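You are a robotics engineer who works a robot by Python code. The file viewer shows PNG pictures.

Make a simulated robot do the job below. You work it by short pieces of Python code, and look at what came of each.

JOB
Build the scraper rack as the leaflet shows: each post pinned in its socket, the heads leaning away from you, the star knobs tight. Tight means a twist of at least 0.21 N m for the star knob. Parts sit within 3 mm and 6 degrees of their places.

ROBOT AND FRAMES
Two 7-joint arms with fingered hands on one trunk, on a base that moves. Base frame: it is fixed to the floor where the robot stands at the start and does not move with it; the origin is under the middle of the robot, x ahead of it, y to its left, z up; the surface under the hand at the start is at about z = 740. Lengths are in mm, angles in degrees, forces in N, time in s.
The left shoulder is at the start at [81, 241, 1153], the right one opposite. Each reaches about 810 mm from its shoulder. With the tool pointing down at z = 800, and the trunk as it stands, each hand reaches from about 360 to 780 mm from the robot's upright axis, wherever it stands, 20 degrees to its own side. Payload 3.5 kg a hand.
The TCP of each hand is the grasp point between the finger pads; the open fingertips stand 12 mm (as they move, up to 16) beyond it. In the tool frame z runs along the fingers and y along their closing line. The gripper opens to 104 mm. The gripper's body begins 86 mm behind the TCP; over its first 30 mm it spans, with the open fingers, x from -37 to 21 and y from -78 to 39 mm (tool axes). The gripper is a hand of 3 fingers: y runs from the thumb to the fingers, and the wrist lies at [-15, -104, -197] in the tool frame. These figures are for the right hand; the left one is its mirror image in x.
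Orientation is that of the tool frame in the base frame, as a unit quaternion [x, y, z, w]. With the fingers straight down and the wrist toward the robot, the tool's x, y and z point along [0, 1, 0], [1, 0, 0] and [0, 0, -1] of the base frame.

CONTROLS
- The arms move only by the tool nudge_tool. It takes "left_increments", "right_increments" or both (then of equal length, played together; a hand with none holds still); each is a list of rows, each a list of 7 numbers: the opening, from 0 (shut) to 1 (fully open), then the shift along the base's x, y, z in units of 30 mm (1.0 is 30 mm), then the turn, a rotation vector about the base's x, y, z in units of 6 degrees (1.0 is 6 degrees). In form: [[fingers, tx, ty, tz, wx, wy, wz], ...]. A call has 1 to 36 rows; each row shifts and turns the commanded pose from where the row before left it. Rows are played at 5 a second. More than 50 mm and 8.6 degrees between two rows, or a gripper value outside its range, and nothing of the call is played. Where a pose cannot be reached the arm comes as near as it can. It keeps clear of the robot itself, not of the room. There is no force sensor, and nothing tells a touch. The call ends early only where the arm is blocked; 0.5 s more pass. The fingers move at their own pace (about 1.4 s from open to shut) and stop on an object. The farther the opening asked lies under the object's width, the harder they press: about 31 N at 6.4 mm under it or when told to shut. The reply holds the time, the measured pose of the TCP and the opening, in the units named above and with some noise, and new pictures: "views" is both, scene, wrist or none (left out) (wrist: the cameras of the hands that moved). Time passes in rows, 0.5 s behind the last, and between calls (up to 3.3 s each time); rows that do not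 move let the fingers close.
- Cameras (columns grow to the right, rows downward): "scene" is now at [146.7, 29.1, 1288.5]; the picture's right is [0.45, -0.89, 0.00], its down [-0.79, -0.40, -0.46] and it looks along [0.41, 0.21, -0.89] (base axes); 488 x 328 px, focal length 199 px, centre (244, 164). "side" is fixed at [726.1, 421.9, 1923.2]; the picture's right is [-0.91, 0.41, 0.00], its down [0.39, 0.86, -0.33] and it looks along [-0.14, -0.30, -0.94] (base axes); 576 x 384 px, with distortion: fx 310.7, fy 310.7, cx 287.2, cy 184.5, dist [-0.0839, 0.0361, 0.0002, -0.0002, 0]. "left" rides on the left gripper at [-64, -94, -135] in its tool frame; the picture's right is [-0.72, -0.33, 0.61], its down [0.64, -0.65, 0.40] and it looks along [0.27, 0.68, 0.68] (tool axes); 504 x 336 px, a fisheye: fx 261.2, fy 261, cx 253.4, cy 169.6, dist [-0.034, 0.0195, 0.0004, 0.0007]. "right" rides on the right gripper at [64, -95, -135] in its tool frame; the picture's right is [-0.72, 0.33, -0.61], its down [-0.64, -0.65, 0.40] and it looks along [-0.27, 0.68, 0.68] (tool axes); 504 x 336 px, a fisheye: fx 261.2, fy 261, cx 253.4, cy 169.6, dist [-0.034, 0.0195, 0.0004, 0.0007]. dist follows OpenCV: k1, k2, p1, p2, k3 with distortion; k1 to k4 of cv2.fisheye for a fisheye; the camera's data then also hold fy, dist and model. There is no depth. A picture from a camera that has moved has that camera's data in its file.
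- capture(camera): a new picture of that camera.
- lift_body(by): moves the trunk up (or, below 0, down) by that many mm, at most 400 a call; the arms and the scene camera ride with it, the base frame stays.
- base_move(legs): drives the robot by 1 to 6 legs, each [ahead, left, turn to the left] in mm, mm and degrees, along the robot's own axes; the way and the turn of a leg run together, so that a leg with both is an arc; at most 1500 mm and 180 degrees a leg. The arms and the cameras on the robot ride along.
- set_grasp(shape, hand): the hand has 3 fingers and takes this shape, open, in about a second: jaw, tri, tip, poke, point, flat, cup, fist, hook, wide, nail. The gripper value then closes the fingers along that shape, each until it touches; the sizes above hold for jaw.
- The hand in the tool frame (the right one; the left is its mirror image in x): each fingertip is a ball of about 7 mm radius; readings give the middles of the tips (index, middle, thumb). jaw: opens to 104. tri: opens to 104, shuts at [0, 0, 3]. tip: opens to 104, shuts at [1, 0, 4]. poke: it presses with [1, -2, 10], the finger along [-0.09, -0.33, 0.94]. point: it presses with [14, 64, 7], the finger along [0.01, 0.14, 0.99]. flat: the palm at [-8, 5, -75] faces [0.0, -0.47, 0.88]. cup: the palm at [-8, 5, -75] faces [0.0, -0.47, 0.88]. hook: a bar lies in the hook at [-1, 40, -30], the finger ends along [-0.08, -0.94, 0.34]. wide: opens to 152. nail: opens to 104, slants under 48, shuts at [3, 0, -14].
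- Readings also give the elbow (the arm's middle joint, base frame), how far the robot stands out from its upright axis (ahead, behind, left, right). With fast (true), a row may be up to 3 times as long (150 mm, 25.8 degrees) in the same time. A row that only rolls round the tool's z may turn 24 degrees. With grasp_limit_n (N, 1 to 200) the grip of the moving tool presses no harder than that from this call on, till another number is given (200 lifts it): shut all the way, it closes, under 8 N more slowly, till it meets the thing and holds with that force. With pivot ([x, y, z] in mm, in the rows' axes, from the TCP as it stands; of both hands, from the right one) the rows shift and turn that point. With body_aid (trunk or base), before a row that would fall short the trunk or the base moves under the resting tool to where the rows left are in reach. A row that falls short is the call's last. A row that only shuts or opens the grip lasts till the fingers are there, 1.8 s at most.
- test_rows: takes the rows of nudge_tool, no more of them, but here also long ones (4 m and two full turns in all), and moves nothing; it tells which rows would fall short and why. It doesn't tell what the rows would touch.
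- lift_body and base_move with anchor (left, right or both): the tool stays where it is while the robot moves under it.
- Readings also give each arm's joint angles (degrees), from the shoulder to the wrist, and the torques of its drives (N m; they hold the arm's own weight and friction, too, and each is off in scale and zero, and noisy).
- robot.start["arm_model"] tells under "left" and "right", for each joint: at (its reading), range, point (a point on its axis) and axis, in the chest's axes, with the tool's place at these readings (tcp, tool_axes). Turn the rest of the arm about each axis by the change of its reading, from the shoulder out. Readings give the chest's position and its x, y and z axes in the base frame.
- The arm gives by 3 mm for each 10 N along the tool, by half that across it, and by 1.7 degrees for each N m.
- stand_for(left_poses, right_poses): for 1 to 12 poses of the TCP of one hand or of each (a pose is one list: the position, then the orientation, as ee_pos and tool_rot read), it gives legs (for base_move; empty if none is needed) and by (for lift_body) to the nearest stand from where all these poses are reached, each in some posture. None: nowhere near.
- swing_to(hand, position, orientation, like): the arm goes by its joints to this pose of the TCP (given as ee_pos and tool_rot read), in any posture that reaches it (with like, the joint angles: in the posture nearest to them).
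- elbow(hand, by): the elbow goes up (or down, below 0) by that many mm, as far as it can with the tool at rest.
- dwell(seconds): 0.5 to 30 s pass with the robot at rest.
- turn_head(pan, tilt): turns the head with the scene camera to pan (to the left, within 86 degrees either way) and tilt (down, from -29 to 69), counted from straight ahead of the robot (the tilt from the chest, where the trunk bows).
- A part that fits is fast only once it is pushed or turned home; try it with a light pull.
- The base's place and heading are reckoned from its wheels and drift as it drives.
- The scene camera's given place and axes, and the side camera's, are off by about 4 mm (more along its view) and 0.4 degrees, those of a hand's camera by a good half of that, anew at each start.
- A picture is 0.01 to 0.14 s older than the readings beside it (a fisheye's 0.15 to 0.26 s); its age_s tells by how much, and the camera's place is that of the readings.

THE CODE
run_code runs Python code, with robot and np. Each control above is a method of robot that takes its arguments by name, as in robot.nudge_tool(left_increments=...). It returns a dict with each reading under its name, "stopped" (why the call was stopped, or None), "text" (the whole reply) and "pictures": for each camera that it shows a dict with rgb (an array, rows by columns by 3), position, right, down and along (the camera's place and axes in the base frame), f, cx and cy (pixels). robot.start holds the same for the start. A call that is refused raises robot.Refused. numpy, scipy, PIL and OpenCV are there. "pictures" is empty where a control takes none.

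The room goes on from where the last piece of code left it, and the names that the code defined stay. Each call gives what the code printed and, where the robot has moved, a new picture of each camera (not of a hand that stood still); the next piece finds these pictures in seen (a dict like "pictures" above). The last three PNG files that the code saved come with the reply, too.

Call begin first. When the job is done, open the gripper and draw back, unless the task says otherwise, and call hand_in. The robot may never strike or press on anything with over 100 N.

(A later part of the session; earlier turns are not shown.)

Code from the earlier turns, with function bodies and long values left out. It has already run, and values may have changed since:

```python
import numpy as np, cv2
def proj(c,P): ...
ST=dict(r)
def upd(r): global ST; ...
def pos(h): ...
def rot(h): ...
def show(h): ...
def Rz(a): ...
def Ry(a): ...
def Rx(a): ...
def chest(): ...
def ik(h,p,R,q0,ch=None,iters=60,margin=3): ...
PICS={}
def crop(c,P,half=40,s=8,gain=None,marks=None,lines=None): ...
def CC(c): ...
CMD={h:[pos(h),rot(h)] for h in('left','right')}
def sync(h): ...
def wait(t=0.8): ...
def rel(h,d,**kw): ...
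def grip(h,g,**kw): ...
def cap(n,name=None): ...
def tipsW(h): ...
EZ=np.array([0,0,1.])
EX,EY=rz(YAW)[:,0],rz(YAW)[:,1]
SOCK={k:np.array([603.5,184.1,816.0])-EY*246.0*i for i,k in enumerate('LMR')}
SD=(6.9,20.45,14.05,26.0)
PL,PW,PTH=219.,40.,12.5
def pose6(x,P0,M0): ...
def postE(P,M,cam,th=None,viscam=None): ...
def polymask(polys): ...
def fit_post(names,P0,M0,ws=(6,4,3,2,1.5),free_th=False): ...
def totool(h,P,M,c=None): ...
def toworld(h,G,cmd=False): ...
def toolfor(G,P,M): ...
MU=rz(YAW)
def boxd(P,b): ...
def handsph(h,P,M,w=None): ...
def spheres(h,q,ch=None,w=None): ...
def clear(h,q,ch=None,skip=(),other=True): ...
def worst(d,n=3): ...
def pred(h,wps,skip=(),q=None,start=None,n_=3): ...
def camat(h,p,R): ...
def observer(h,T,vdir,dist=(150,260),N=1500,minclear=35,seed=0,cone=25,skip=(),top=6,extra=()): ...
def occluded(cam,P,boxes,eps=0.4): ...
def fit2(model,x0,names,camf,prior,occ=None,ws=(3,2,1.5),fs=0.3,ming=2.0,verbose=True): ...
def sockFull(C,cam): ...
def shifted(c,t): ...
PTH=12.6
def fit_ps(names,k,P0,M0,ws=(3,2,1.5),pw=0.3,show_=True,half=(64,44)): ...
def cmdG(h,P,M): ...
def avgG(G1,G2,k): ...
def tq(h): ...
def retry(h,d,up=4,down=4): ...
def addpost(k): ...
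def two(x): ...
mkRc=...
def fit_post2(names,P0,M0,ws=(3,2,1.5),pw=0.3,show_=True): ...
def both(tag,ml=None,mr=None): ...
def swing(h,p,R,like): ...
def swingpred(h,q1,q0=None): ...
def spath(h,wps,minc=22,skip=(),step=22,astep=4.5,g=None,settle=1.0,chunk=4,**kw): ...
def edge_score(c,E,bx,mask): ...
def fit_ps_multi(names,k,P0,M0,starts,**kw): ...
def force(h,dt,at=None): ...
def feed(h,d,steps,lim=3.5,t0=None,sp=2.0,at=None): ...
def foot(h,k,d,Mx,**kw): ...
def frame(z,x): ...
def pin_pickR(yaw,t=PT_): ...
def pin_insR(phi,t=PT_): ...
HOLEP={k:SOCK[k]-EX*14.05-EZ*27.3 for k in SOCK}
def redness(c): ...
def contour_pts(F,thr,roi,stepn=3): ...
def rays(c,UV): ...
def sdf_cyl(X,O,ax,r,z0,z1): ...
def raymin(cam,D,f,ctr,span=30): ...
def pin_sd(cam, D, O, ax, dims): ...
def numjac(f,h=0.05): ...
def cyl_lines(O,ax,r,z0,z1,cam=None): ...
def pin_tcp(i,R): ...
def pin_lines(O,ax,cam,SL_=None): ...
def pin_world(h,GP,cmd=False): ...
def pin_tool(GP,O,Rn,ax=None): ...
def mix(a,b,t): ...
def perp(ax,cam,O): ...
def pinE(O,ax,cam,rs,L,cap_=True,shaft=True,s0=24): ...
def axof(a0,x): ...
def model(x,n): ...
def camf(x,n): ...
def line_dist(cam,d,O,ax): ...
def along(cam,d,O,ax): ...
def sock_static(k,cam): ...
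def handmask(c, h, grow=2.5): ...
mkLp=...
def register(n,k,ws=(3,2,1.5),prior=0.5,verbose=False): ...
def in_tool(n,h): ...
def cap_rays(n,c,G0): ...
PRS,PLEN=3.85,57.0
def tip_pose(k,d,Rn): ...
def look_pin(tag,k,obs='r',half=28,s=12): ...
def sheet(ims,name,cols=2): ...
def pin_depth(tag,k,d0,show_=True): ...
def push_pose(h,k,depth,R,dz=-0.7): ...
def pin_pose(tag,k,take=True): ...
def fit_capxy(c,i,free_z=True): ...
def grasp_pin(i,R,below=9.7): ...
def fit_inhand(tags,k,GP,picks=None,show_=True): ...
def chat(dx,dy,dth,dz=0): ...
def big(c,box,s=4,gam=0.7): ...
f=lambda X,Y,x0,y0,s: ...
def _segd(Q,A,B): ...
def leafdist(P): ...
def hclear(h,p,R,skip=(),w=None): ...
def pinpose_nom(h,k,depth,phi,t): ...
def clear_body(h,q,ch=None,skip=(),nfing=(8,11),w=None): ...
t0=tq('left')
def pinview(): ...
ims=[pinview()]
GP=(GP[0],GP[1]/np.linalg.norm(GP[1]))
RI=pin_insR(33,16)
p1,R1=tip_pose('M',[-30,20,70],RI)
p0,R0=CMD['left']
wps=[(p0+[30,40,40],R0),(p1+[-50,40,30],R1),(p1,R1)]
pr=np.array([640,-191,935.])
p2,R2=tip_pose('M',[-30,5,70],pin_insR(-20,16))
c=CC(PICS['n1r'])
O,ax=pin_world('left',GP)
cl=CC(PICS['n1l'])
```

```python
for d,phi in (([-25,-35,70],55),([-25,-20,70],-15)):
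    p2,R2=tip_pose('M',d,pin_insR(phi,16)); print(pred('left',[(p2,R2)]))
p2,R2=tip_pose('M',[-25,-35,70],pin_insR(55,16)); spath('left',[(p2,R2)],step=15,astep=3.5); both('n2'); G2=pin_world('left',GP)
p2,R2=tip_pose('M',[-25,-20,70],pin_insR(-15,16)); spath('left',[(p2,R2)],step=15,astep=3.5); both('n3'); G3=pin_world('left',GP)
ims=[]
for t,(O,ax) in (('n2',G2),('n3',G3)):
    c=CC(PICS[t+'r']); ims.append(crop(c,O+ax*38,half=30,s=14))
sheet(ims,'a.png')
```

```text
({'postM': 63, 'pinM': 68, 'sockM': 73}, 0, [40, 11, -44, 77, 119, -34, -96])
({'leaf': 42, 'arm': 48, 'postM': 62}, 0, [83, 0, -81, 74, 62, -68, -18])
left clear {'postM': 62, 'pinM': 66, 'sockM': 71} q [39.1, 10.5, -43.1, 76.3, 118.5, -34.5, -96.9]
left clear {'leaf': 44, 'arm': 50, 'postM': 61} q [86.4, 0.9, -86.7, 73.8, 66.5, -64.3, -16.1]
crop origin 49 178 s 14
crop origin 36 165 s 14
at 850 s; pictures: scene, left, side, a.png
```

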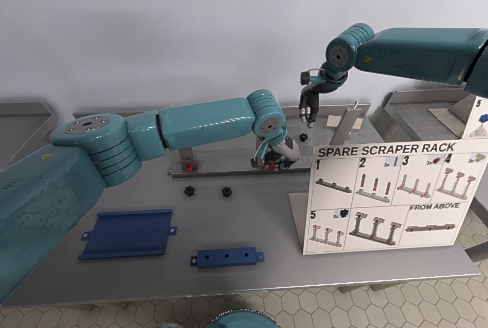

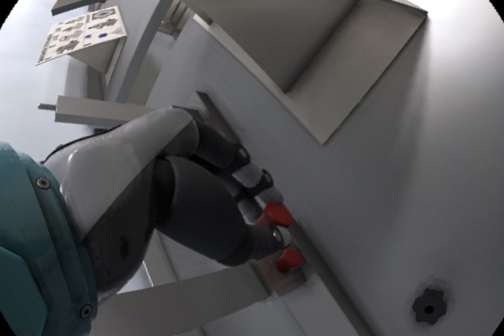

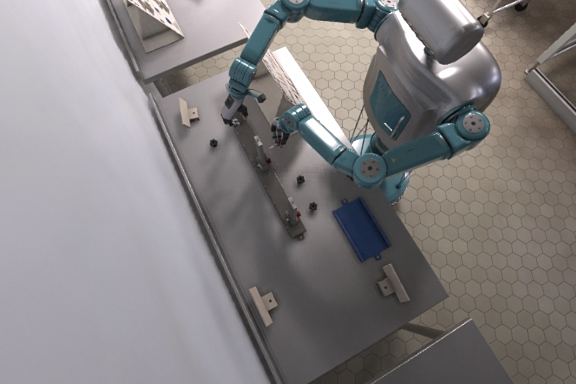

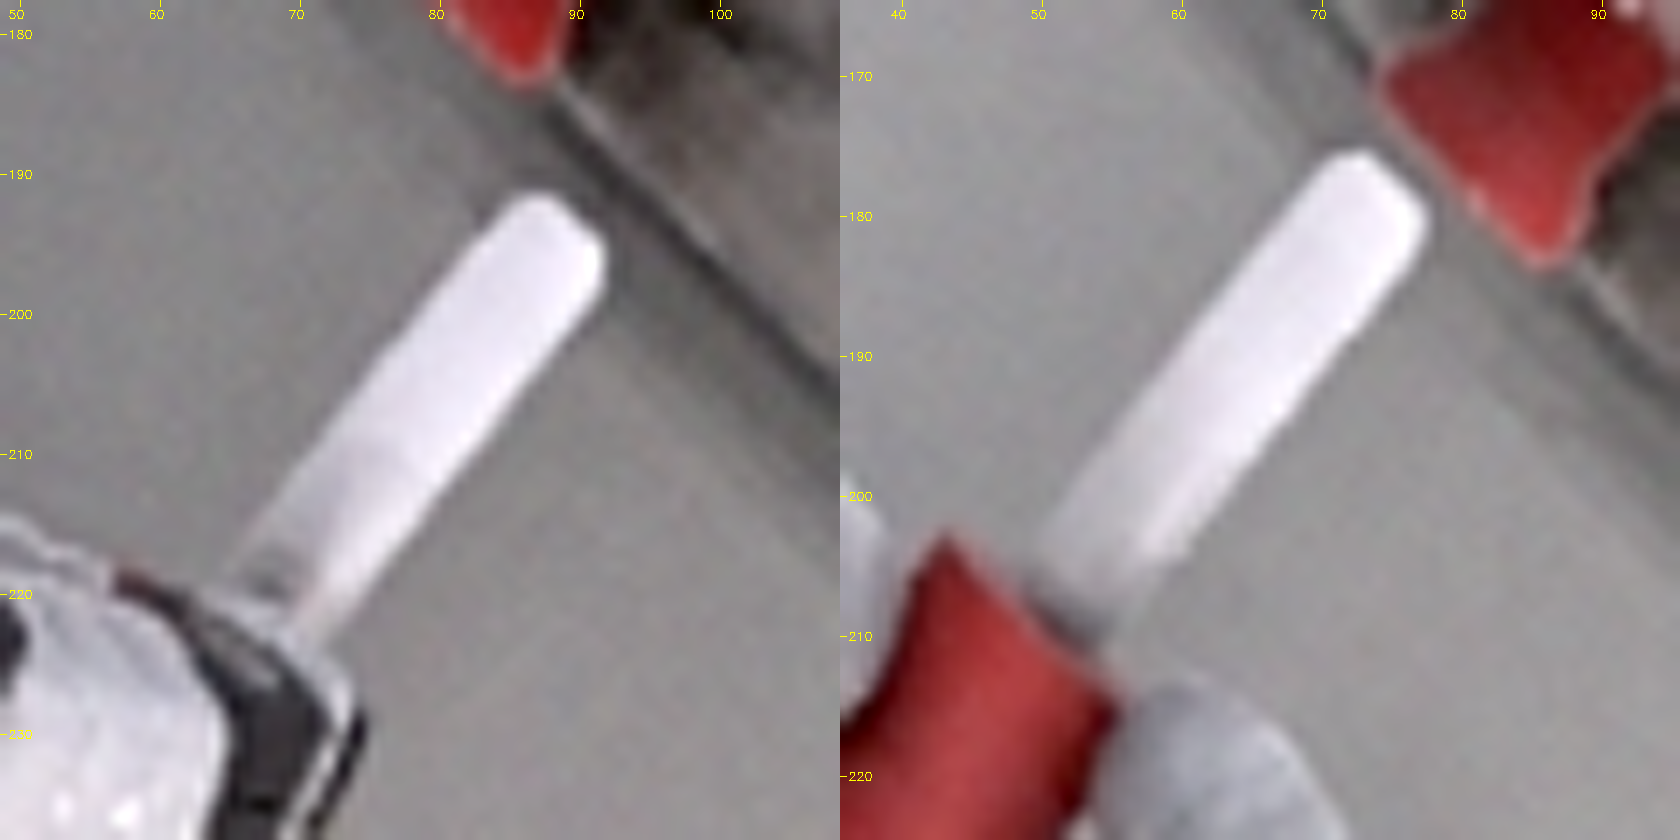

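```python
picks={'n2':((49,178),14,840,[(300,470),(468,250),(392,560),(578,320)],(573,215)),'n3':((36,165),14,840,[(1078,470),(1283,205),(1185,535),(1397,275)],(1395,176))}
G0=(np.array([-10.5,-3,2.5]),np.array([0.95,0.05,0.3])); G0=(G0[0],G0[1]/np.linalg.norm(G0[1]))
GP=fit_inhand(['n2','n3'],'M',G0,picks); print(np.degrees(np.arcsin(GP[1][1:])))
```

```text
n2 [-0.8 -0.1  0.5] [0.8 0.1 0.2]
n3 [ 1.1 -0.5 -1.5] [0.8 0.2 0.2]
[0.32, 0.22, -0.49, -0.1, -0.14, -0.35, 0.32, 0.3, 0.06, -0.02] sd [0.3 0.7 0.9 1.2 1. ] [-1.4  0.6  0.6  1.8 -0.8 -1.2]
[[-10.638, -2.833, 2.216], [0.961, -0.022, 0.277]] tip [44.1 -4.1 18. ]
crop origin 243 190 s 8
crop origin 44 182 s 8
crop origin 31 165 s 8
[-1.3 16.1]
at 850 s; pictures: a.png
```

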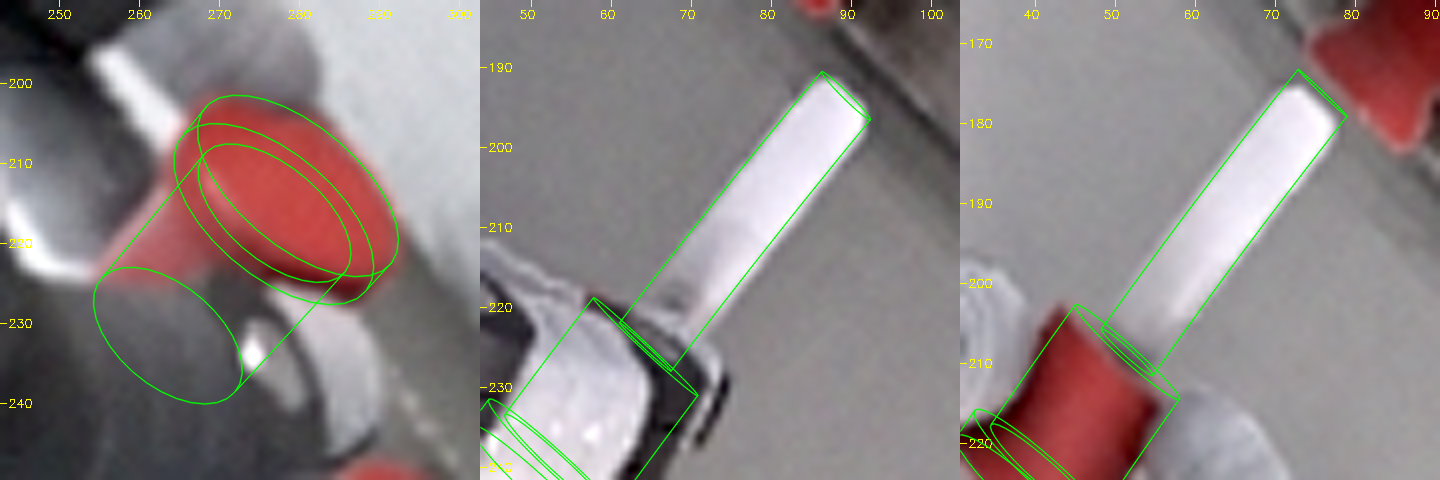

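```python
RI=pin_insR(32,16)
p1,R1=tip_pose('M',[-45,170,110],RI); print(pred('left',[(p1,R1)]))
spath('left',[(p1,R1)],step=15,astep=3.5)
spath('right',[(np.array([640,-191,1110.]),CMD['right'][1])])
for dy in (0,-60,-120,-180):
    ch=chat(0,dy,0); print(dy,worst(clear('left',ST['left_joint angles'],ch)),worst(clear('right',ST['right_joint angles'],ch)))
```

```text
({'postM': 64, 'leaf': 66, 'pinM': 70}, 0, [57, 54, -60, 105, 120, -34, -76])
  path err [ 1.3  3.7 -0.1] [0.  0.1 0. ]
left clear {'postM': 66, 'pinM': 75, 'sockM': 76} q [55.1, 53.3, -58.5, 104.2, 119.5, -35.1, -75.5]
right clear {'postR': 79, 'postM': 100, 'leaf': 141} q [125.0, 22.7, -105.2, 55.7, -77.4, 79.2, -155.3]
0 {'postL': 85, 'sockL': 117, 'kA': 122} {'postR': 112, 'postM': 128, 'leaf': 170}
-60 {'postL': 86, 'postM': 112, 'kB': 116} {'postR': 79, 'leaf': 167, 'postM': 178}
-120 {'postM': 90, 'postL': 92, 'leaf': 117} {'postR': 72, 'leaf': 164, 'postM': 233}
-180 {'leaf': 61, 'postM': 91, 'postL': 102} {'postR': 83, 'leaf': 161, 'wall': 245}
at 860 s; pictures: scene, right, left, side
```

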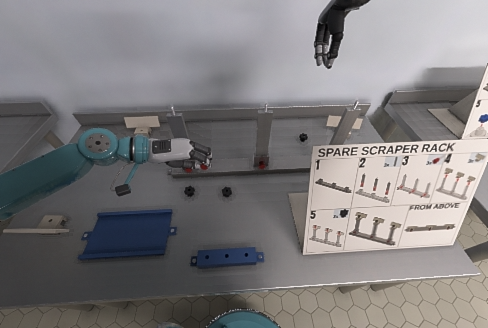

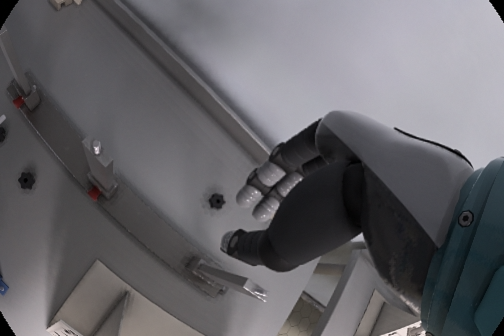

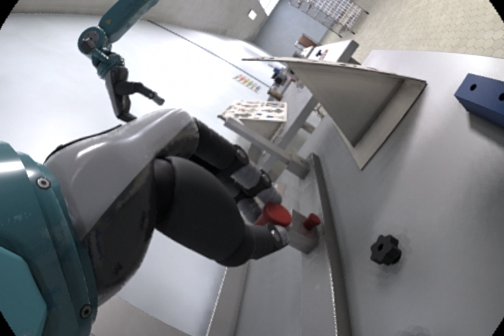

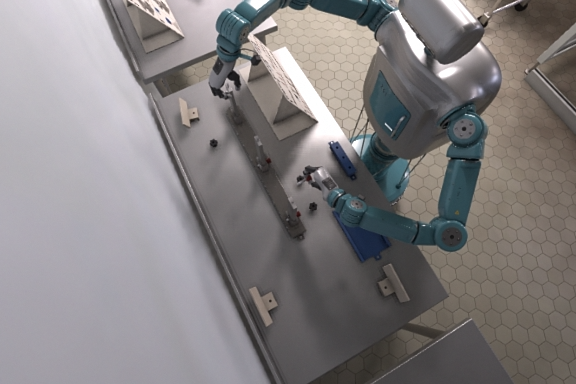

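```python
cap('scene','pre_s'); both('pre'); cap('side','pre_side')
r=upd(robot.base_move(legs=[[0,-175,0]])); print(r['text'][:600]); wait(1.5); sync('left'); sync('right')
print(ST['robot x, y, heading'],chest()[0]); show('left'); show('right')
cap('scene','post_s'); both('post'); cap('side','post_side')
```

```text
time_s: 861.8
left_ee_pos: [501.9, -62.9, 903.6]
left_tool_rot: [0.95, 0.06, 0.146, 0.269]
left_gripper_width: 10.2
left_shape: tri
left_fingertips: [[-8.8, 12.3, 4.9], [8.0, 11.3, 3.3], [-0.5, -15.9, 2.7]]
left_joint angles: [55.1, 53.3, -58.5, 104.2, 119.5, -35.1, -75.5]
left_joint torques: [10.15, 3.19, 6.0, 1.45, 0.52, 0.54, 0.05]
left_elbow: [229.5, 296.6, 1025.4]
right_ee_pos: [639.8, -358.4, 1108.0]
right_tool_rot: [0.656, 0.743, -0.1, -0.085]
right_gripper_width: 18.8
right_shape: jaw
right_fingertips: [[6.1, 17.0, 4.6], [-11.2, 16.2, 3.9], [-0.1, -18.1, 3.2]]
right_joint angles: [125.
[0.4, -171.2, 0.1] [  59.7 -168.1 1158. ]
left pos [501.9 -63.2 903.5] w 9.8 x [0.95, 0.193, 0.245] y [0.035, -0.848, 0.529] z [0.31, -0.494, -0.813] 
   q [55.1, 53.3, -58.5, 104.2, 119.5, -35.1, -75.5] tq [10.38, 3.77, 5.81, 2.01, 0.54, 0.52, 0.01] elb [232.3, 297.4, 1027.5] t 863.3
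right pos [ 639.8 -358.6 1108.1] w 18.8 x [-0.125, 0.992, -0.005] y [0.958, 0.119, -0.26] z [-0.258, -0.037, -0.966] 
   q [125.0, 22.8, -105.2, 55.7, -77.4, 79.2, -155.4] tq [18.29, -0.38, 6.25, -1.55, -0.06, -0.48, -0.03] elb [345.4, -499.5, 1269.0] t 863.3
at 863 s; pictures: scene, right, left, side
```

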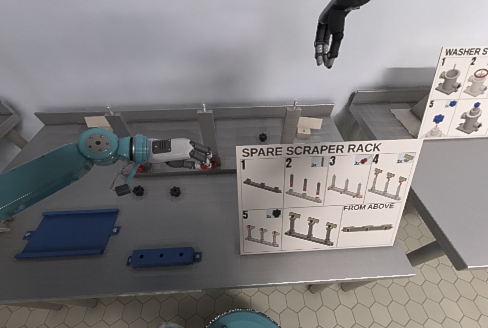

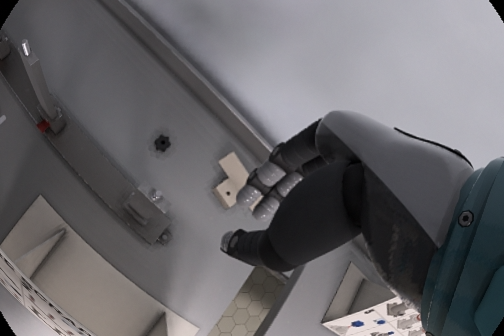

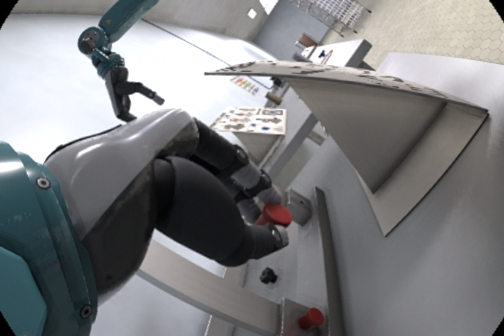

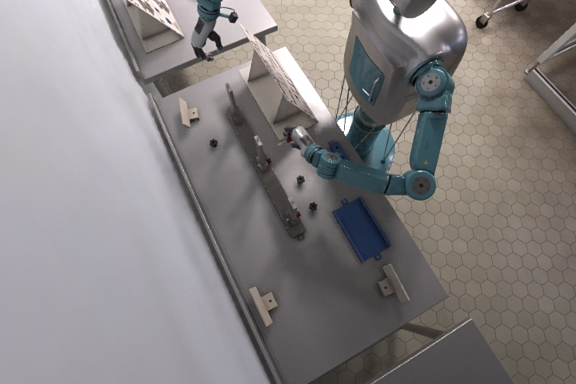

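```python
for t in ('pre','post'):
    PICS[t+'l']['mask']=mkLp; PICS[t+'r']['mask']=mkRc|handmask(PICS[t+'r'],'left')
    for e in 'lr':
        for k in 'MR':
            try: print(t,e,k,register(t+e,k,ws=(4,3,2,1.5),prior=0.2))
            except Exception as ex: print(t,e,k,'fail',ex)
def rack_lines(cam):
    L=[]
    for k in 'LMR':
        C=SOCK[k]
        for hw,hd,z0,z1 in ((SD[3],SD[2],767,816),(PW/2,PTH/2,816,987)):
            cs=[C*[1,1,0]+EY*a*hw+EX*b*hd for a,b in ((1,1),(1,-1),(-1,-1),(-1,1))]
            L.append([c+[0,0,z1] for c in cs+cs[:1]]); L+=[[c+[0,0,z0],c+[0,0,z1]] for c in cs]
    return L
c=CC(PICS['postr']); c2=CC(PICS['postl']); L=rack_lines(None)
sheet([crop(c,SOCK['R'],half=35,s=8,lines=L),crop(c,SOCK['M']+[0,0,60],half=56,s=5,lines=L),crop(c2,SOCK['R'],half=35,s=8,lines=L)],'a.png',3)
```

```text
pre l M [-3.2  2.4 -1.1]
pre l R [-1.3  1.   0.1]
pre r M [-0.2  0.2 -0.1]
pre r R [-0.2 -0.6  0.1]
post l M [-2.   2.3  0.7]
post l R [0.  0.3 0.9]
post r M [0.  1.7 0.9]
post r R [2.8 0.7 0.6]
crop origin 104 173 s 8
crop origin -14 37 s 5
crop origin 249 165 s 8
at 863 s; pictures: a.png
```

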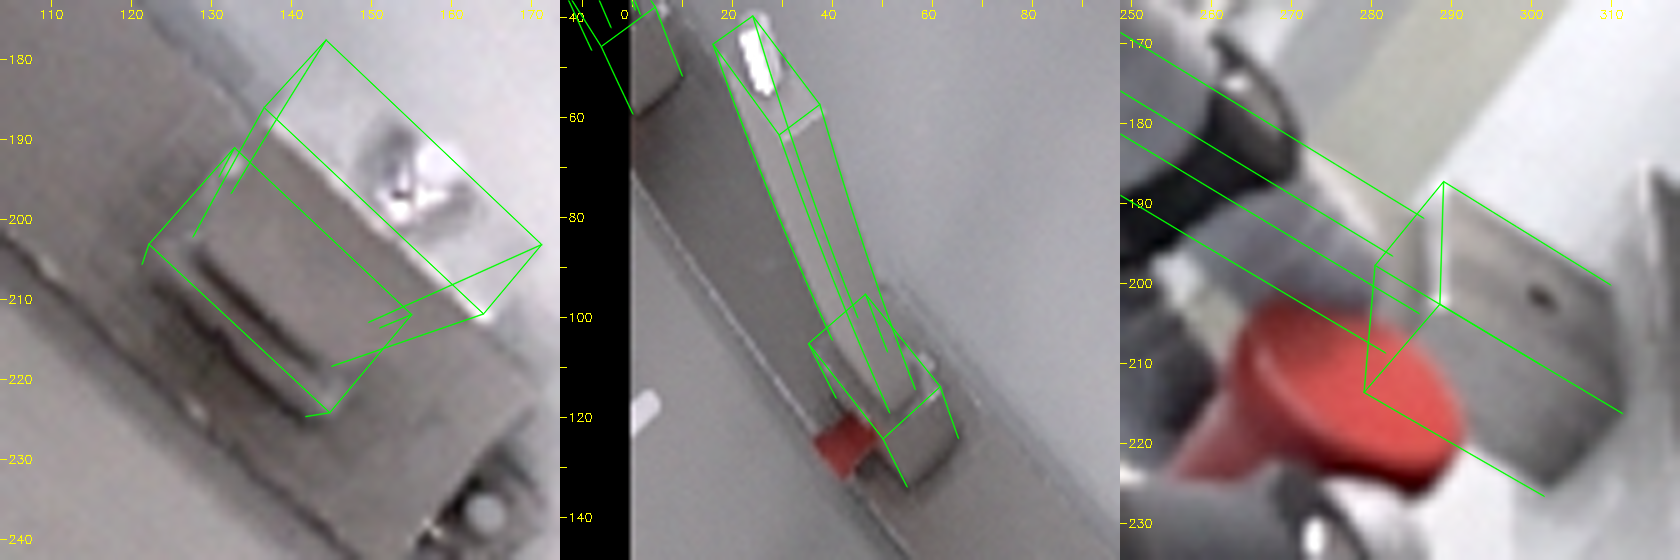

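```python
Rr=CMD['right'][1]
for pr in ([655,-437,872],[640,-425,880],[635,-430,872]):
    pr=np.array(pr,float); print(pred('right',[(pr*[1,1,0]+[0,0,1100],Rr),(pr,Rr)]), camat('right',pr,Rr)['position'], proj(camat('right',pr,Rr),HOLEP['R']))
ob=observer('right',HOLEP['R']-EX*8,[0.25,0.6,-0.75],dist=(130,230),N=2500,minclear=30,cone=22)
for d in ([-10,200,70],[-10,120,50],[-10,60,25],[-10,20,10],[-10,0,0],[24,0,0]):
    p,R=tip_pose('R',d,RI); q,e=ik('left',p,R,ST['left_joint angles']); print(d,p,round(e),q.round(),worst(clear_body('left',q,nfing=(),skip=('rail',))))
```

```text
({'postR': 38, 'leaf': 58, 'hR': 95}, 0, [103, 32, -111, 59, -86, 54, -159]) [ 591.2 -380.2 1026.7] [[ 83.6 148.3]]
({'postR': 42, 'leaf': 65, 'sockR': 94}, 0, [105, 34, -113, 66, -88, 54, -153]) [ 576.2 -368.2 1034.7] [[103.4 149.9]]
({'postR': 47, 'leaf': 56, 'sockR': 95}, 0, [105, 35, -113, 68, -89, 53, -152]) [ 571.2 -373.2 1026.7] [[103.9 140. ]]
67 [ 573.8 -441.5  833.7] {'d': 220, 'ang': 22, 'uv': array([126.,  75.]), 'cl': {'leaf': 31, 'postR': 33, 'table': 65}, 'q': array([  99.,   29., -114.,   53.,  -76.,   72., -152.]), 'z': [-0.62, 0.05, -0.78]}
71 [ 543.9 -302.2  875.7] {'d': 216, 'ang': 20, 'uv': array([106., 211.]), 'cl': {'postR': 32, 'leaf': 34, 'sockR': 78}, 'q': array([ 100.,   28., -111.,   61.,  -42.,   82.,   -5.]), 'z': [0.18, 0.67, -0.72]}
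74 [ 562.6 -282.3  879.8] {'d': 214, 'ang': 24, 'uv': array([135., 141.]), 'cl': {'leaf': 34, 'postR': 35, 'sockR': 72}, 'q': array([  99.,   31., -109.,   68.,  -44.,   70.,  -18.]), 'z': [0.26, 0.79, -0.56]}
[-10, 200, 70] [ 549.7 -111.6  864.6] 0 [ 57.  38. -61.  87. 117. -37. -80.] {'postM3': 51, 'sockM11': 61, 'pinM11': 64}
[-10, 120, 50] [ 554.5 -191.4  844.6] 0 [ 60.  27. -66.  81. 110. -31. -76.] {'postM1': 47, 'leaf3': 64, 'table11': 87}
[-10, 60, 25] [ 558.1 -251.3  819.6] 0 [ 59.  16. -68.  72. 108. -28. -78.] {'leaf4': 40, 'sockR8': 44, 'postM1': 49}
[-10, 20, 10] [ 560.5 -291.2  804.6] 0 [ 59.   8. -68.  63. 108. -27. -81.] {'leaf2': 35, 'sockR8': 39, 'postR8': 46}
[-10, 0, 0] [ 561.7 -311.2  794.6] 0 [ 58.   3. -66.  57. 109. -28. -85.] {'leaf2': 26, 'table11': 37, 'sockR8': 39}
[24, 0, 0] [ 595.7 -309.2  794.6] 0 [ 61.  -4. -60.  40. 115. -36. -98.] {'sockR8': 5, 'postR8': 12, 'postM0': 24}
at 863 s; pictures: none, as the robot has not moved
```

```python
pr=np.array([640,-425,880.])
spath('right',[(pr*[1,1,0]+[0,0,1100],Rr),(pr,Rr)],minc=25)
wps=[tip_pose('R',d,RI) for d in ([-20,200,70],[-12,120,50],[-10,60,25],[-10,20,10])]
spath('left',wps,minc=18,step=12,astep=3,skip=('rail',))
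_=look_pin('r1','R',half=36,s=8)
```

```text
right clear {'postR': 43, 'leaf': 64, 'sockR': 94} q [103.6, 34.5, -110.6, 66.5, -89.9, 54.8, -152.5]
left clear {'leaf': 35, 'sockR': 40, 'table': 46} q [58.4, 8.4, -67.0, 63.1, 107.5, -27.9, -81.2]
tip by own camera [-10.7  22.4   9.3] axis [1.0, -0.002, -0.001] shifts [ 0.3  1.5 -0.3] [-0.1  0.6  0.5]
crop origin 62 120 s 8
crop origin 62 120 s 8
crop origin 212 168 s 5
at 877 s; pictures: scene, right, left, side, a.png
```

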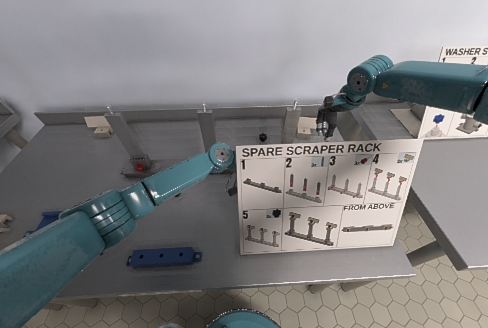

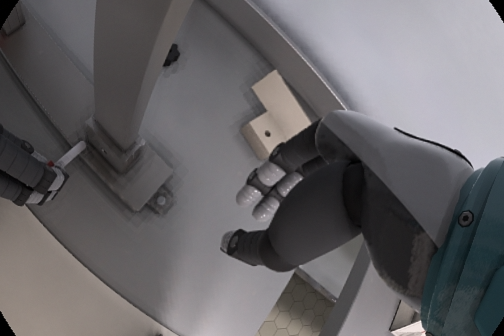

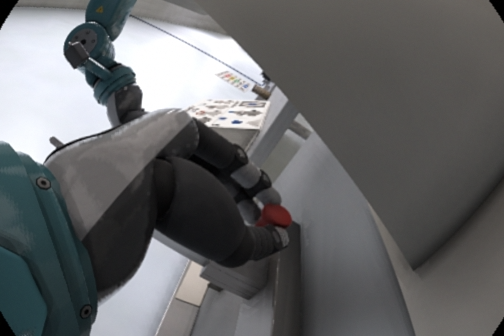

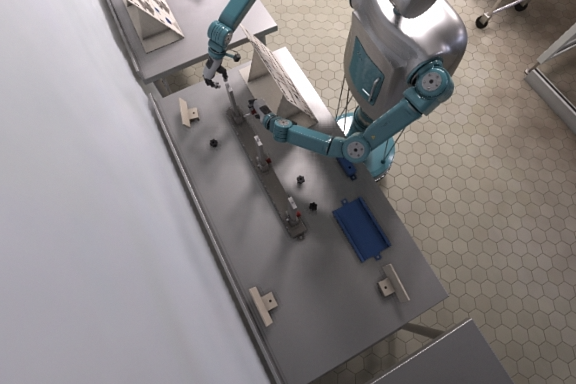

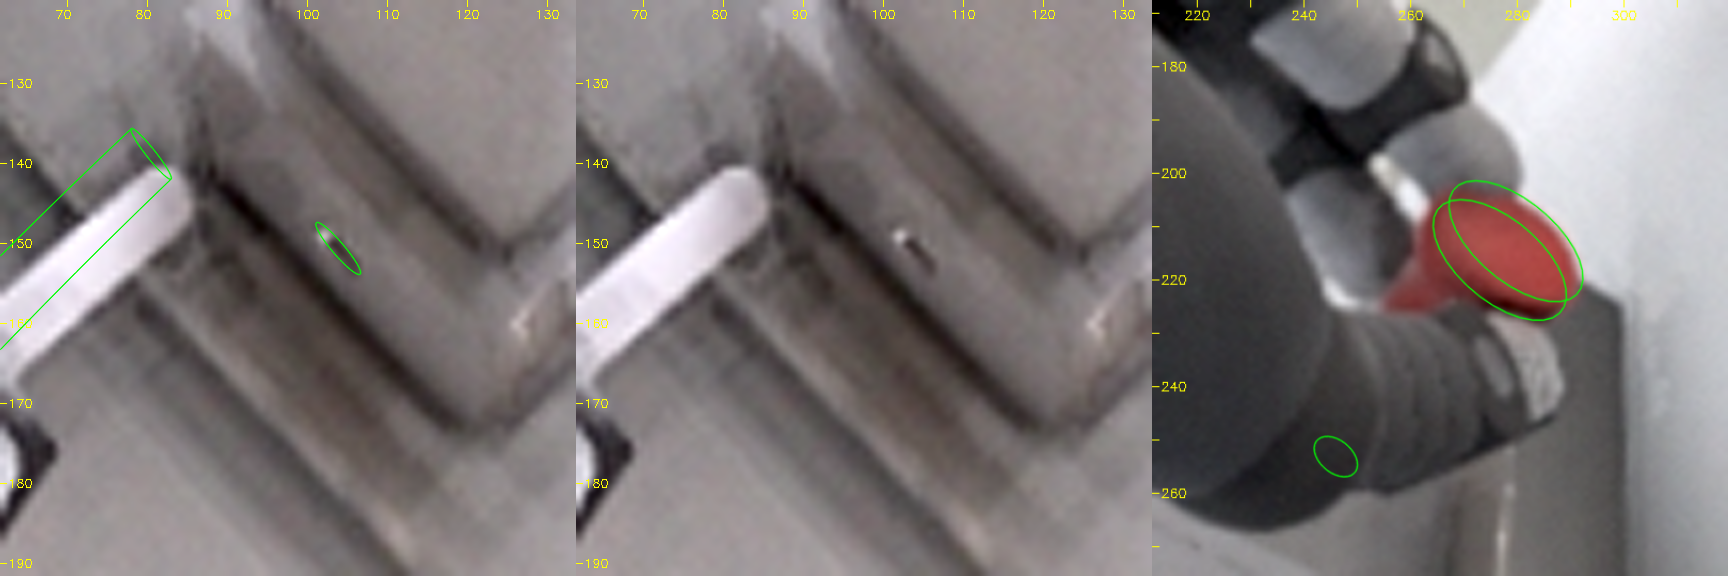

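```python
wait(3); both('r2')
ims=[]
for t in ('n1','n2','n3','pre','post','r1','r2'):
    c=in_tool(t+'l','left'); ims.append(crop(c,[272,215],half=24,s=9,lines=pin_lines(*GP,c['position'])))
sheet(ims,'a.png',4)
sheet([crop(PICS[t+'r'],[72,152],half=24,s=14) for t in ('r1','r2')],'b.png')
```

```text
Traceback (most recent call last):
  File "code143", line 4, in <module>
    c=in_tool(t+'l','left'); ims.append(crop(c,[272,215],half=24,s=9,lines=pin_lines(*GP,c['position'])))
  File "code95", line 34, in in_tool
    sh=SH[n]-SH[n[:-1]+h[0]]
       ~~^^^
KeyError: 'n1l'
at 880 s; pictures: scene, side
```

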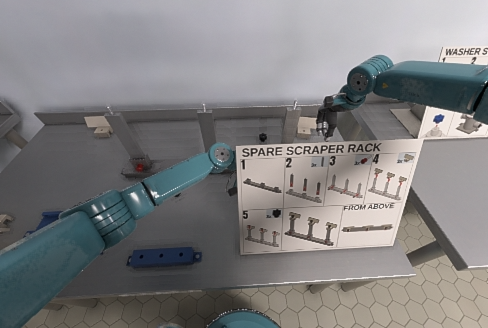

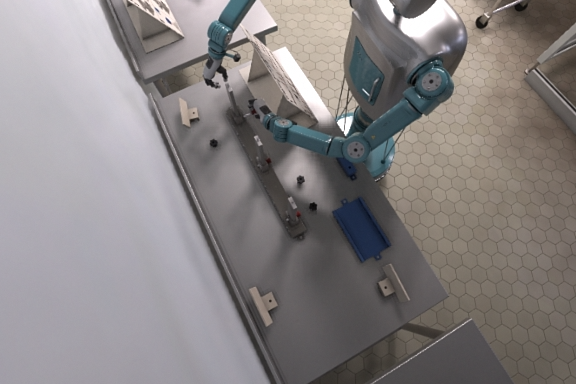

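```python
cT=in_tool('n3l','left')
ims=[]
for t in ('n1','n2','n3','pre','post','r1','r2'):
    c=dict(cT); c['rgb']=PICS[t+'l']['rgb']; ims.append(crop(c,[272,215],half=24,s=9,lines=pin_lines(*GP,c['position'])[:2]))
sheet(ims,'a.png',4)
sheet([crop(PICS[t+'r'],[72,152],half=24,s=14) for t in ('r1','r2')],'b.png')
```

```text
crop origin 248 191 s 9
crop origin 248 191 s 9
crop origin 248 191 s 9
crop origin 248 191 s 9
crop origin 248 191 s 9
crop origin 248 191 s 9
crop origin 248 191 s 9
crop origin 48 128 s 14
crop origin 48 128 s 14
at 880 s; pictures: a.png, b.png
```

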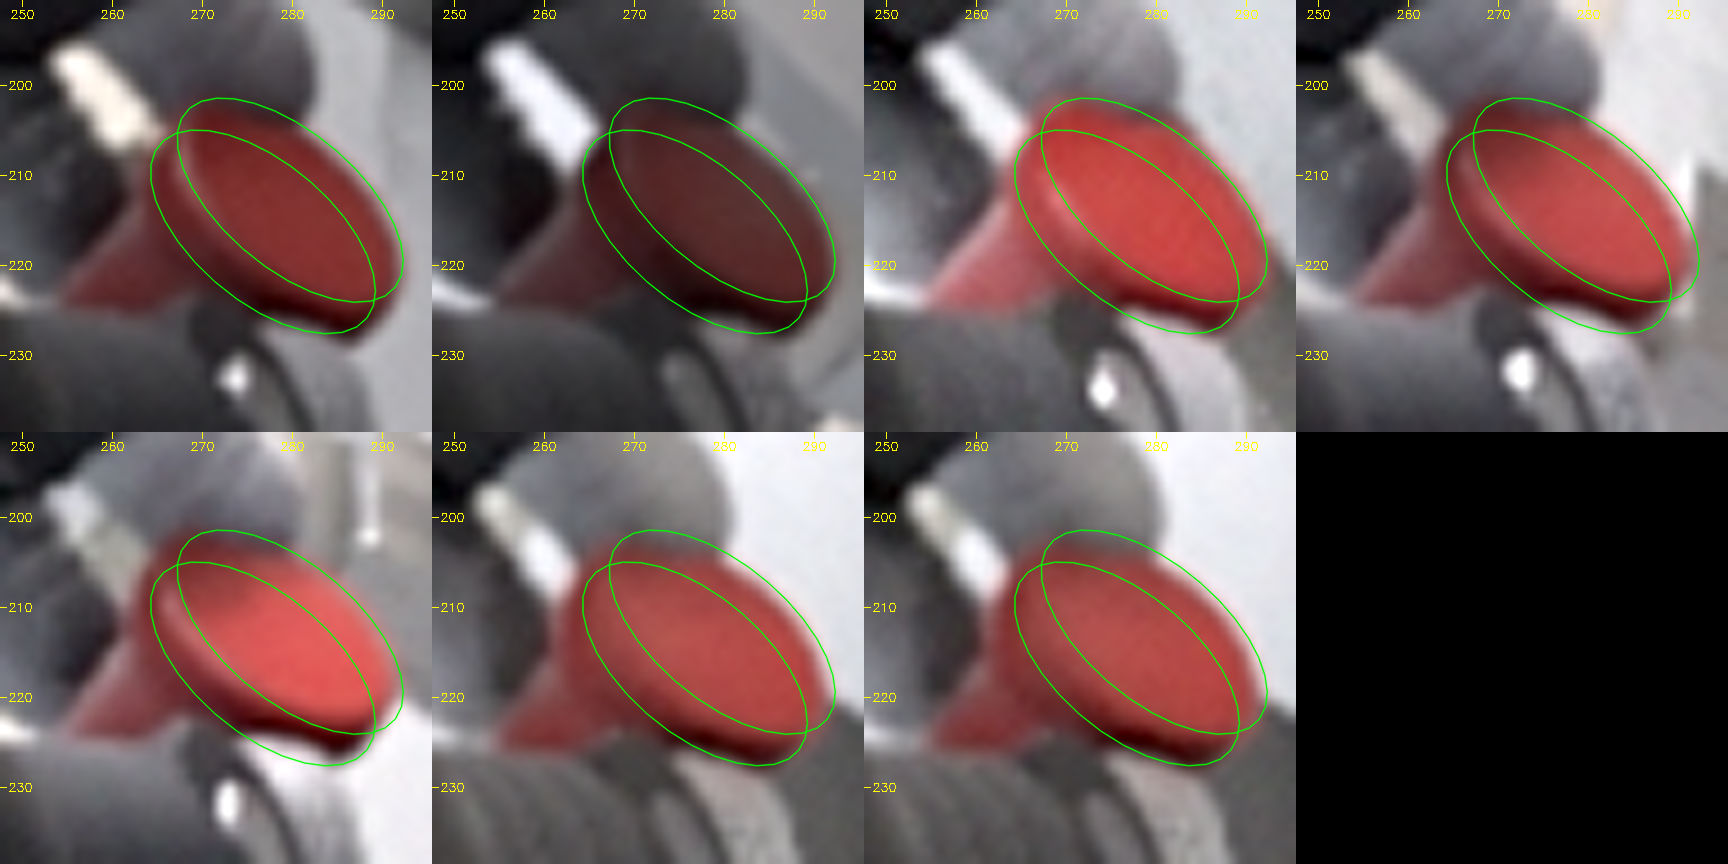

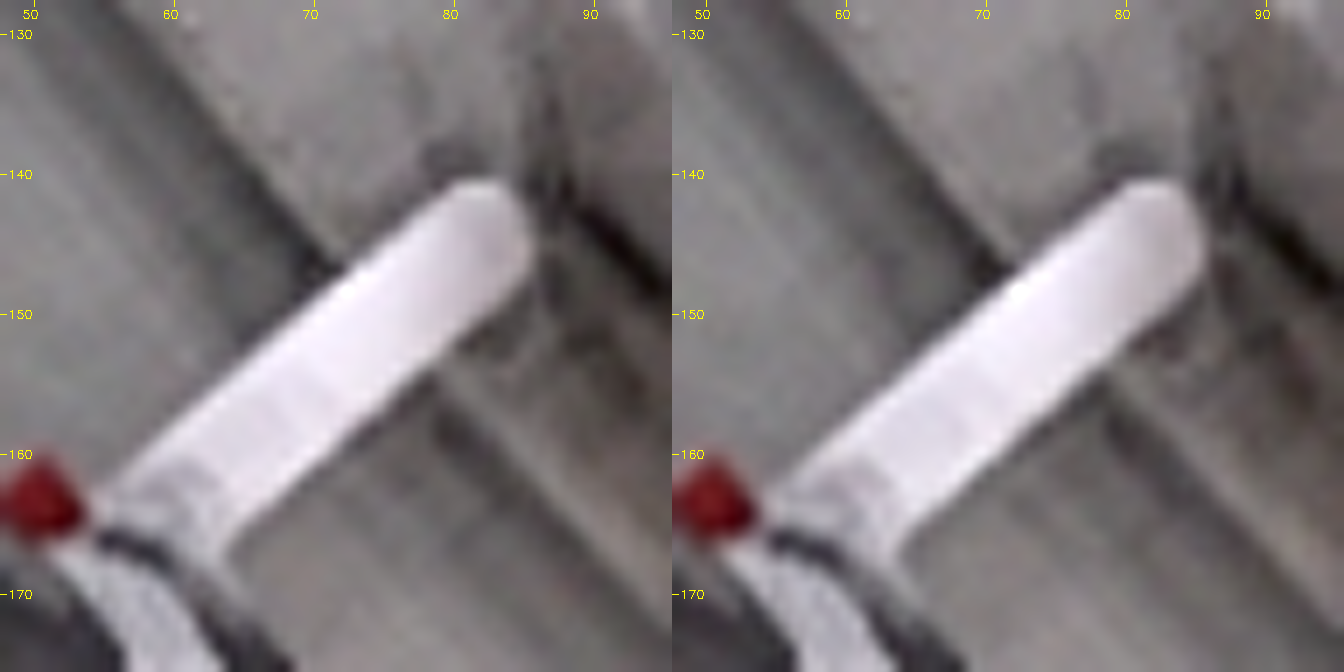

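```python
T=HOLEP['R']+MU@[-20,10,5]
ob=observer('right',T,[0.15,0.9,-0.35],dist=(140,280),N=6000,minclear=22,cone=24,top=10)
for p,R in ob: print(p,camat('right',p,R)['position'],pred('right',[(CMD['right'][0]+[20,-30,30],CMD['right'][1]),(p,R)]))
```

```text
at 880 s; pictures: none, as the robot has not moved
```

```python
Rr=CMD['right'][1]; out=[]
for a in (0,15,30,45):
  for b in (-20,0,20):
   for cz in (-30,0,30):
    R=Rx(a)*Ry(b)*Rz(cz)*Rr
    for x in (620,660,700):
      for y in (-420,-460,-500):
        for z in (800,840):
            p=np.array([x,y,z],float); c=camat('right',p,R); uv=proj(c,T)[0]; v=T-c['position']; d=np.linalg.norm(v); v/=d
            if not(30<uv[0]<210 and 30<uv[1]<300) or v@c['along']<0.3 or abs(v[0])>0.45: continue
            W=hclear('right',p,R)
            if min(W.values())<25: continue
            q,e=ik('right',p,R,ST['right_joint angles'],margin=6,iters=30)
            if e>1: continue
            cl=clear('right',q)
            if min(cl.values())<25: continue
            out.append((v[2],a,b,cz,p,round(d),uv.round(),v.round(2).tolist(),worst(cl,2),q.round()))
out.sort(key=lambda o:-o[0])
for o in out[:14]: print(o[1:])
```

```text
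(15, 20, -30, array([ 620., -460.,  840.]), 254, array([ 63., 170.]), [-0.19, 0.48, -0.85], {'leaf': 25, 'postR': 67}, array([  92.,   16., -107.,   12.,  -66.,   78., -164.]))
(0, 0, 0, array([ 660., -460.,  840.]), 226, array([ 35., 126.]), [0.01, 0.46, -0.89], {'leaf': 31, 'postR': 54}, array([  98.,   32., -111.,   53.,  -84.,   51., -165.]))
(0, 20, -30, array([ 620., -460.,  840.]), 222, array([ 31., 169.]), [-0.22, 0.36, -0.91], {'postR': 25, 'leaf': 41}, array([  97.,   18., -115.,   30.,  -77.,   76., -146.]))
(15, 20, -30, array([ 620., -420.,  840.]), 237, array([ 98., 185.]), [-0.21, 0.35, -0.91], {'postR': 27, 'leaf': 32}, array([  94.,   19., -109.,   27.,  -68.,   75., -153.]))
(15, 0, -30, array([ 660., -420.,  840.]), 234, array([ 80., 260.]), [-0.15, 0.35, -0.92], {'leaf': 26, 'postR': 26}, array([  98.,   32., -111.,   55.,  -81.,   51., -131.]))
(0, 0, 0, array([ 620., -420.,  840.]), 215, array([ 99., 130.]), [0.2, 0.3, -0.93], {'leaf': 27, 'postR': 53}, array([ 103.,   36., -116.,   72.,  -93.,   49., -146.]))
at 880 s; pictures: none, as the robot has not moved
```

```python
for phi in (-10,0,10,50,60):
    for d in ([-8,10,15],[-8,30,30],[-8,-15,25],[-8,40,50],[-8,0,50]):
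        p,R=tip_pose('R',d,pin_insR(phi,16)); q,e=ik('left',p,R,ST['left_joint angles']); 
        print(phi,d,round(e),worst(clear('left',q,skip=('rail',)),2))
```

```text
-10 [-8, 10, 15] 0 {'leaf': -24, 'sockR': 37}
-10 [-8, 30, 30] 0 {'leaf': -11, 'sockR': 37}
-10 [-8, -15, 25] 0 {'leaf': -18, 'arm': 33}
-10 [-8, 40, 50] 0 {'leaf': -21, 'sockR': 41}
-10 [-8, 0, 50] 0 {'leaf': -21, 'arm': 37}
0 [-8, 10, 15] 0 {'leaf': -33, 'sockR': 37}
0 [-8, 30, 30] 0 {'leaf': -19, 'sockR': 37}
0 [-8, -15, 25] 0 {'leaf': -28, 'sockR': 37}
0 [-8, 40, 50] 0 {'leaf': -14, 'sockR': 43}
0 [-8, 0, 50] 0 {'leaf': -14, 'sockR': 43}
10 [-8, 10, 15] 0 {'leaf': -19, 'sockR': 37}
10 [-8, 30, 30] 0 {'leaf': -6, 'sockR': 37}
10 [-8, -15, 25] 0 {'leaf': -36, 'sockR': 37}
10 [-8, 40, 50] 0 {'leaf': -5, 'sockR': 44}
10 [-8, 0, 50] 0 {'leaf': -20, 'sockR': 44}
50 [-8, 10, 15] 0 {'leaf': 35, 'sockR': 37}
50 [-8, 30, 30] 0 {'sockR': 39, 'leaf': 42}
50 [-8, -15, 25] 0 {'leaf': 25, 'sockR': 38}
50 [-8, 40, 50] 0 {'leaf': 45, 'postR': 45}
50 [-8, 0, 50] 0 {'leaf': 39, 'postR': 44}
60 [-8, 10, 15] 0 {'leaf': 11, 'table': 14}
60 [-8, 30, 30] 0 {'leaf': 27, 'pinM': 27}
60 [-8, -15, 25] 0 {'leaf': 21, 'table': 24}
60 [-8, 40, 50] 0 {'pinM': 37, 'postR': 45}
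60 [-8, 0, 50] 0 {'leaf': 36, 'pinM': 38}
at 880 s; pictures: none, as the robot has not moved
```

```python
wps=[tip_pose('R',[-10,15,45],pin_insR(40,16)),tip_pose('R',[-10,10,62],pin_insR(68,16))]; print(pred('left',wps,skip=('rail',)))
spath('left',wps,minc=18,step=8,astep=2.5,skip=('rail',)); wait(0.5); both('r3'); O,ax=pin_world('left',GP)
c=dict(cT); c['rgb']=PICS['r3l']['rgb']
sheet([crop(CC(PICS['r3r']),O+ax*38,half=28,s=14),crop(c,[272,215],half=28,s=14,lines=pin_lines(*GP,c['position'])[:2])],'a.png')
```

```text
({'leaf': 29, 'pinM': 29, 'table': 38}, 0, [45, -5, -33, 43, 135, -56, -127])
left clear {'leaf': 29, 'pinM': 29, 'table': 37} q [46.0, -4.4, -36.5, 41.3, 140.8, -55.7, -129.3]
crop origin 38 114 s 14
crop origin 244 187 s 14
at 889 s; pictures: scene, left, side, a.png
```

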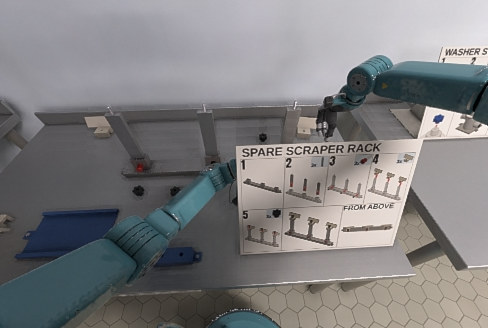

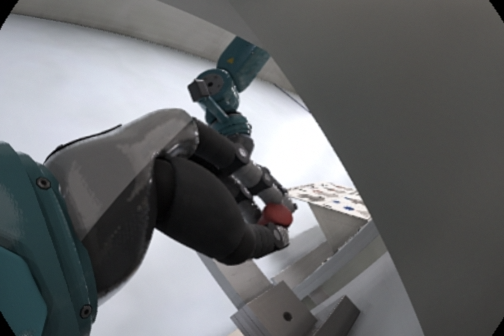

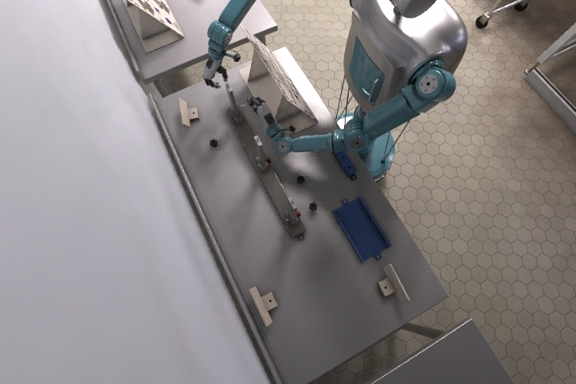

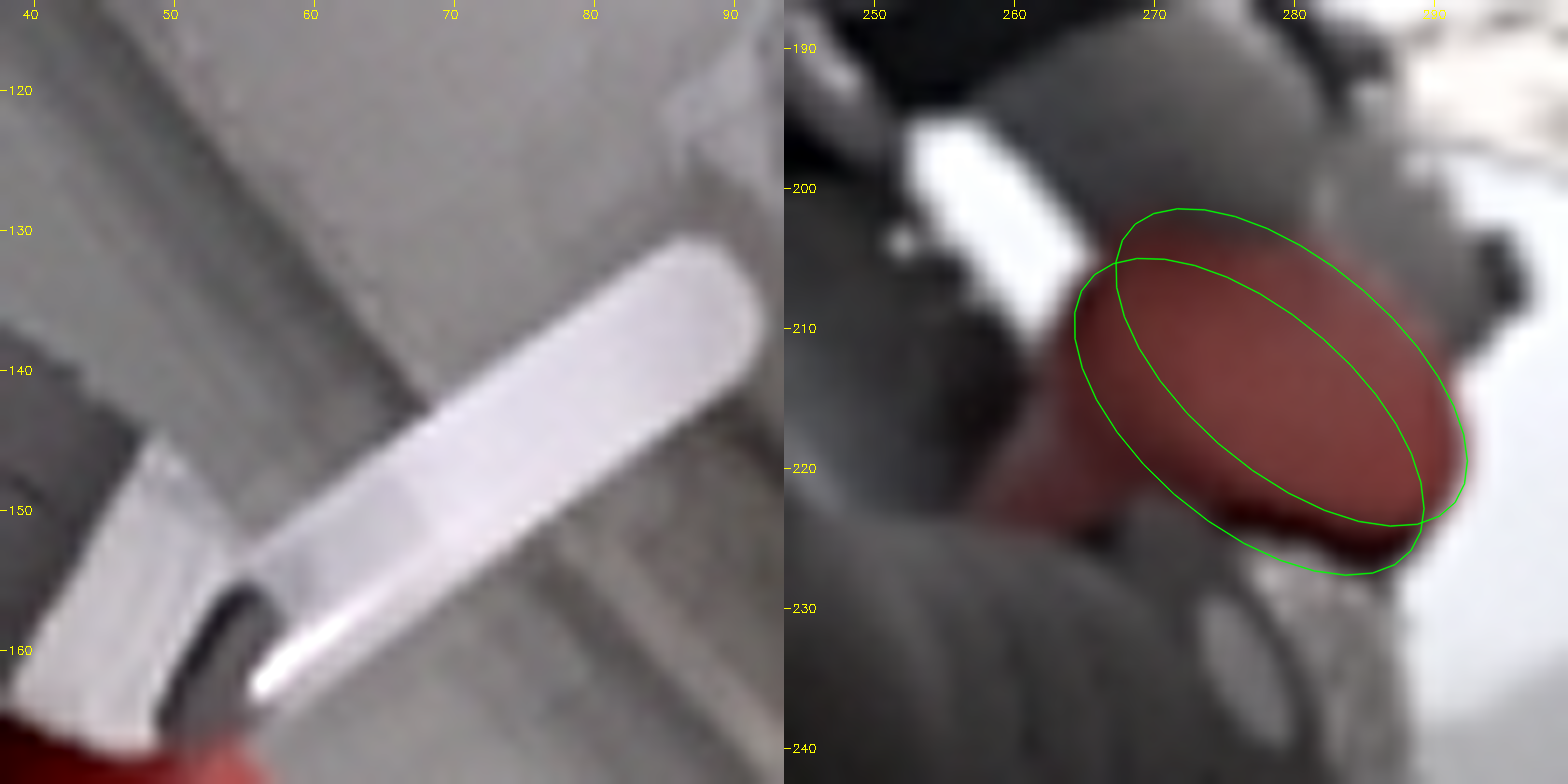

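```python
picks={'r2':((48,128),14,672,[(170,428),(430,200),(250,525),(500,300)],(512,205)),'r3':((38,114),14,784,[(280,528),(650,260),(350,660),(725,388)],(742,272))}
G0=(np.array([-10.2,-2.8,1.2]),np.array([0.92,-0.02,0.39])); G0=(G0[0],G0[1]/np.linalg.norm(G0[1]))
GP=fit_inhand(['r2','r3'],'R',G0,picks); print(np.degrees(np.arcsin(GP[1][1:])))
```

```text
r2 [ 0.3  1.5 -0.4] [-0.1  0.7  0.6]
r3 [-0.   1.6 -0.1] [-0.2  0.7  0.6]
[-0.29, 0.15, 0.06, -0.35, 0.07, 0.06, 0.13, 0.02, -0.02, -0.23] sd [0.3 0.5 0.6 0.6 1. ] [ 0.   0.1  0.9  0.2 -0.2 -0.3]
[[-9.322, -1.23, 3.81], [0.906, -0.1, 0.412]] tip [42.3 -6.9 27.3]
crop origin 244 191 s 8
crop origin 37 128 s 8
crop origin 39 120 s 8
[-5.7 24.3]
at 889 s; pictures: a.png
```

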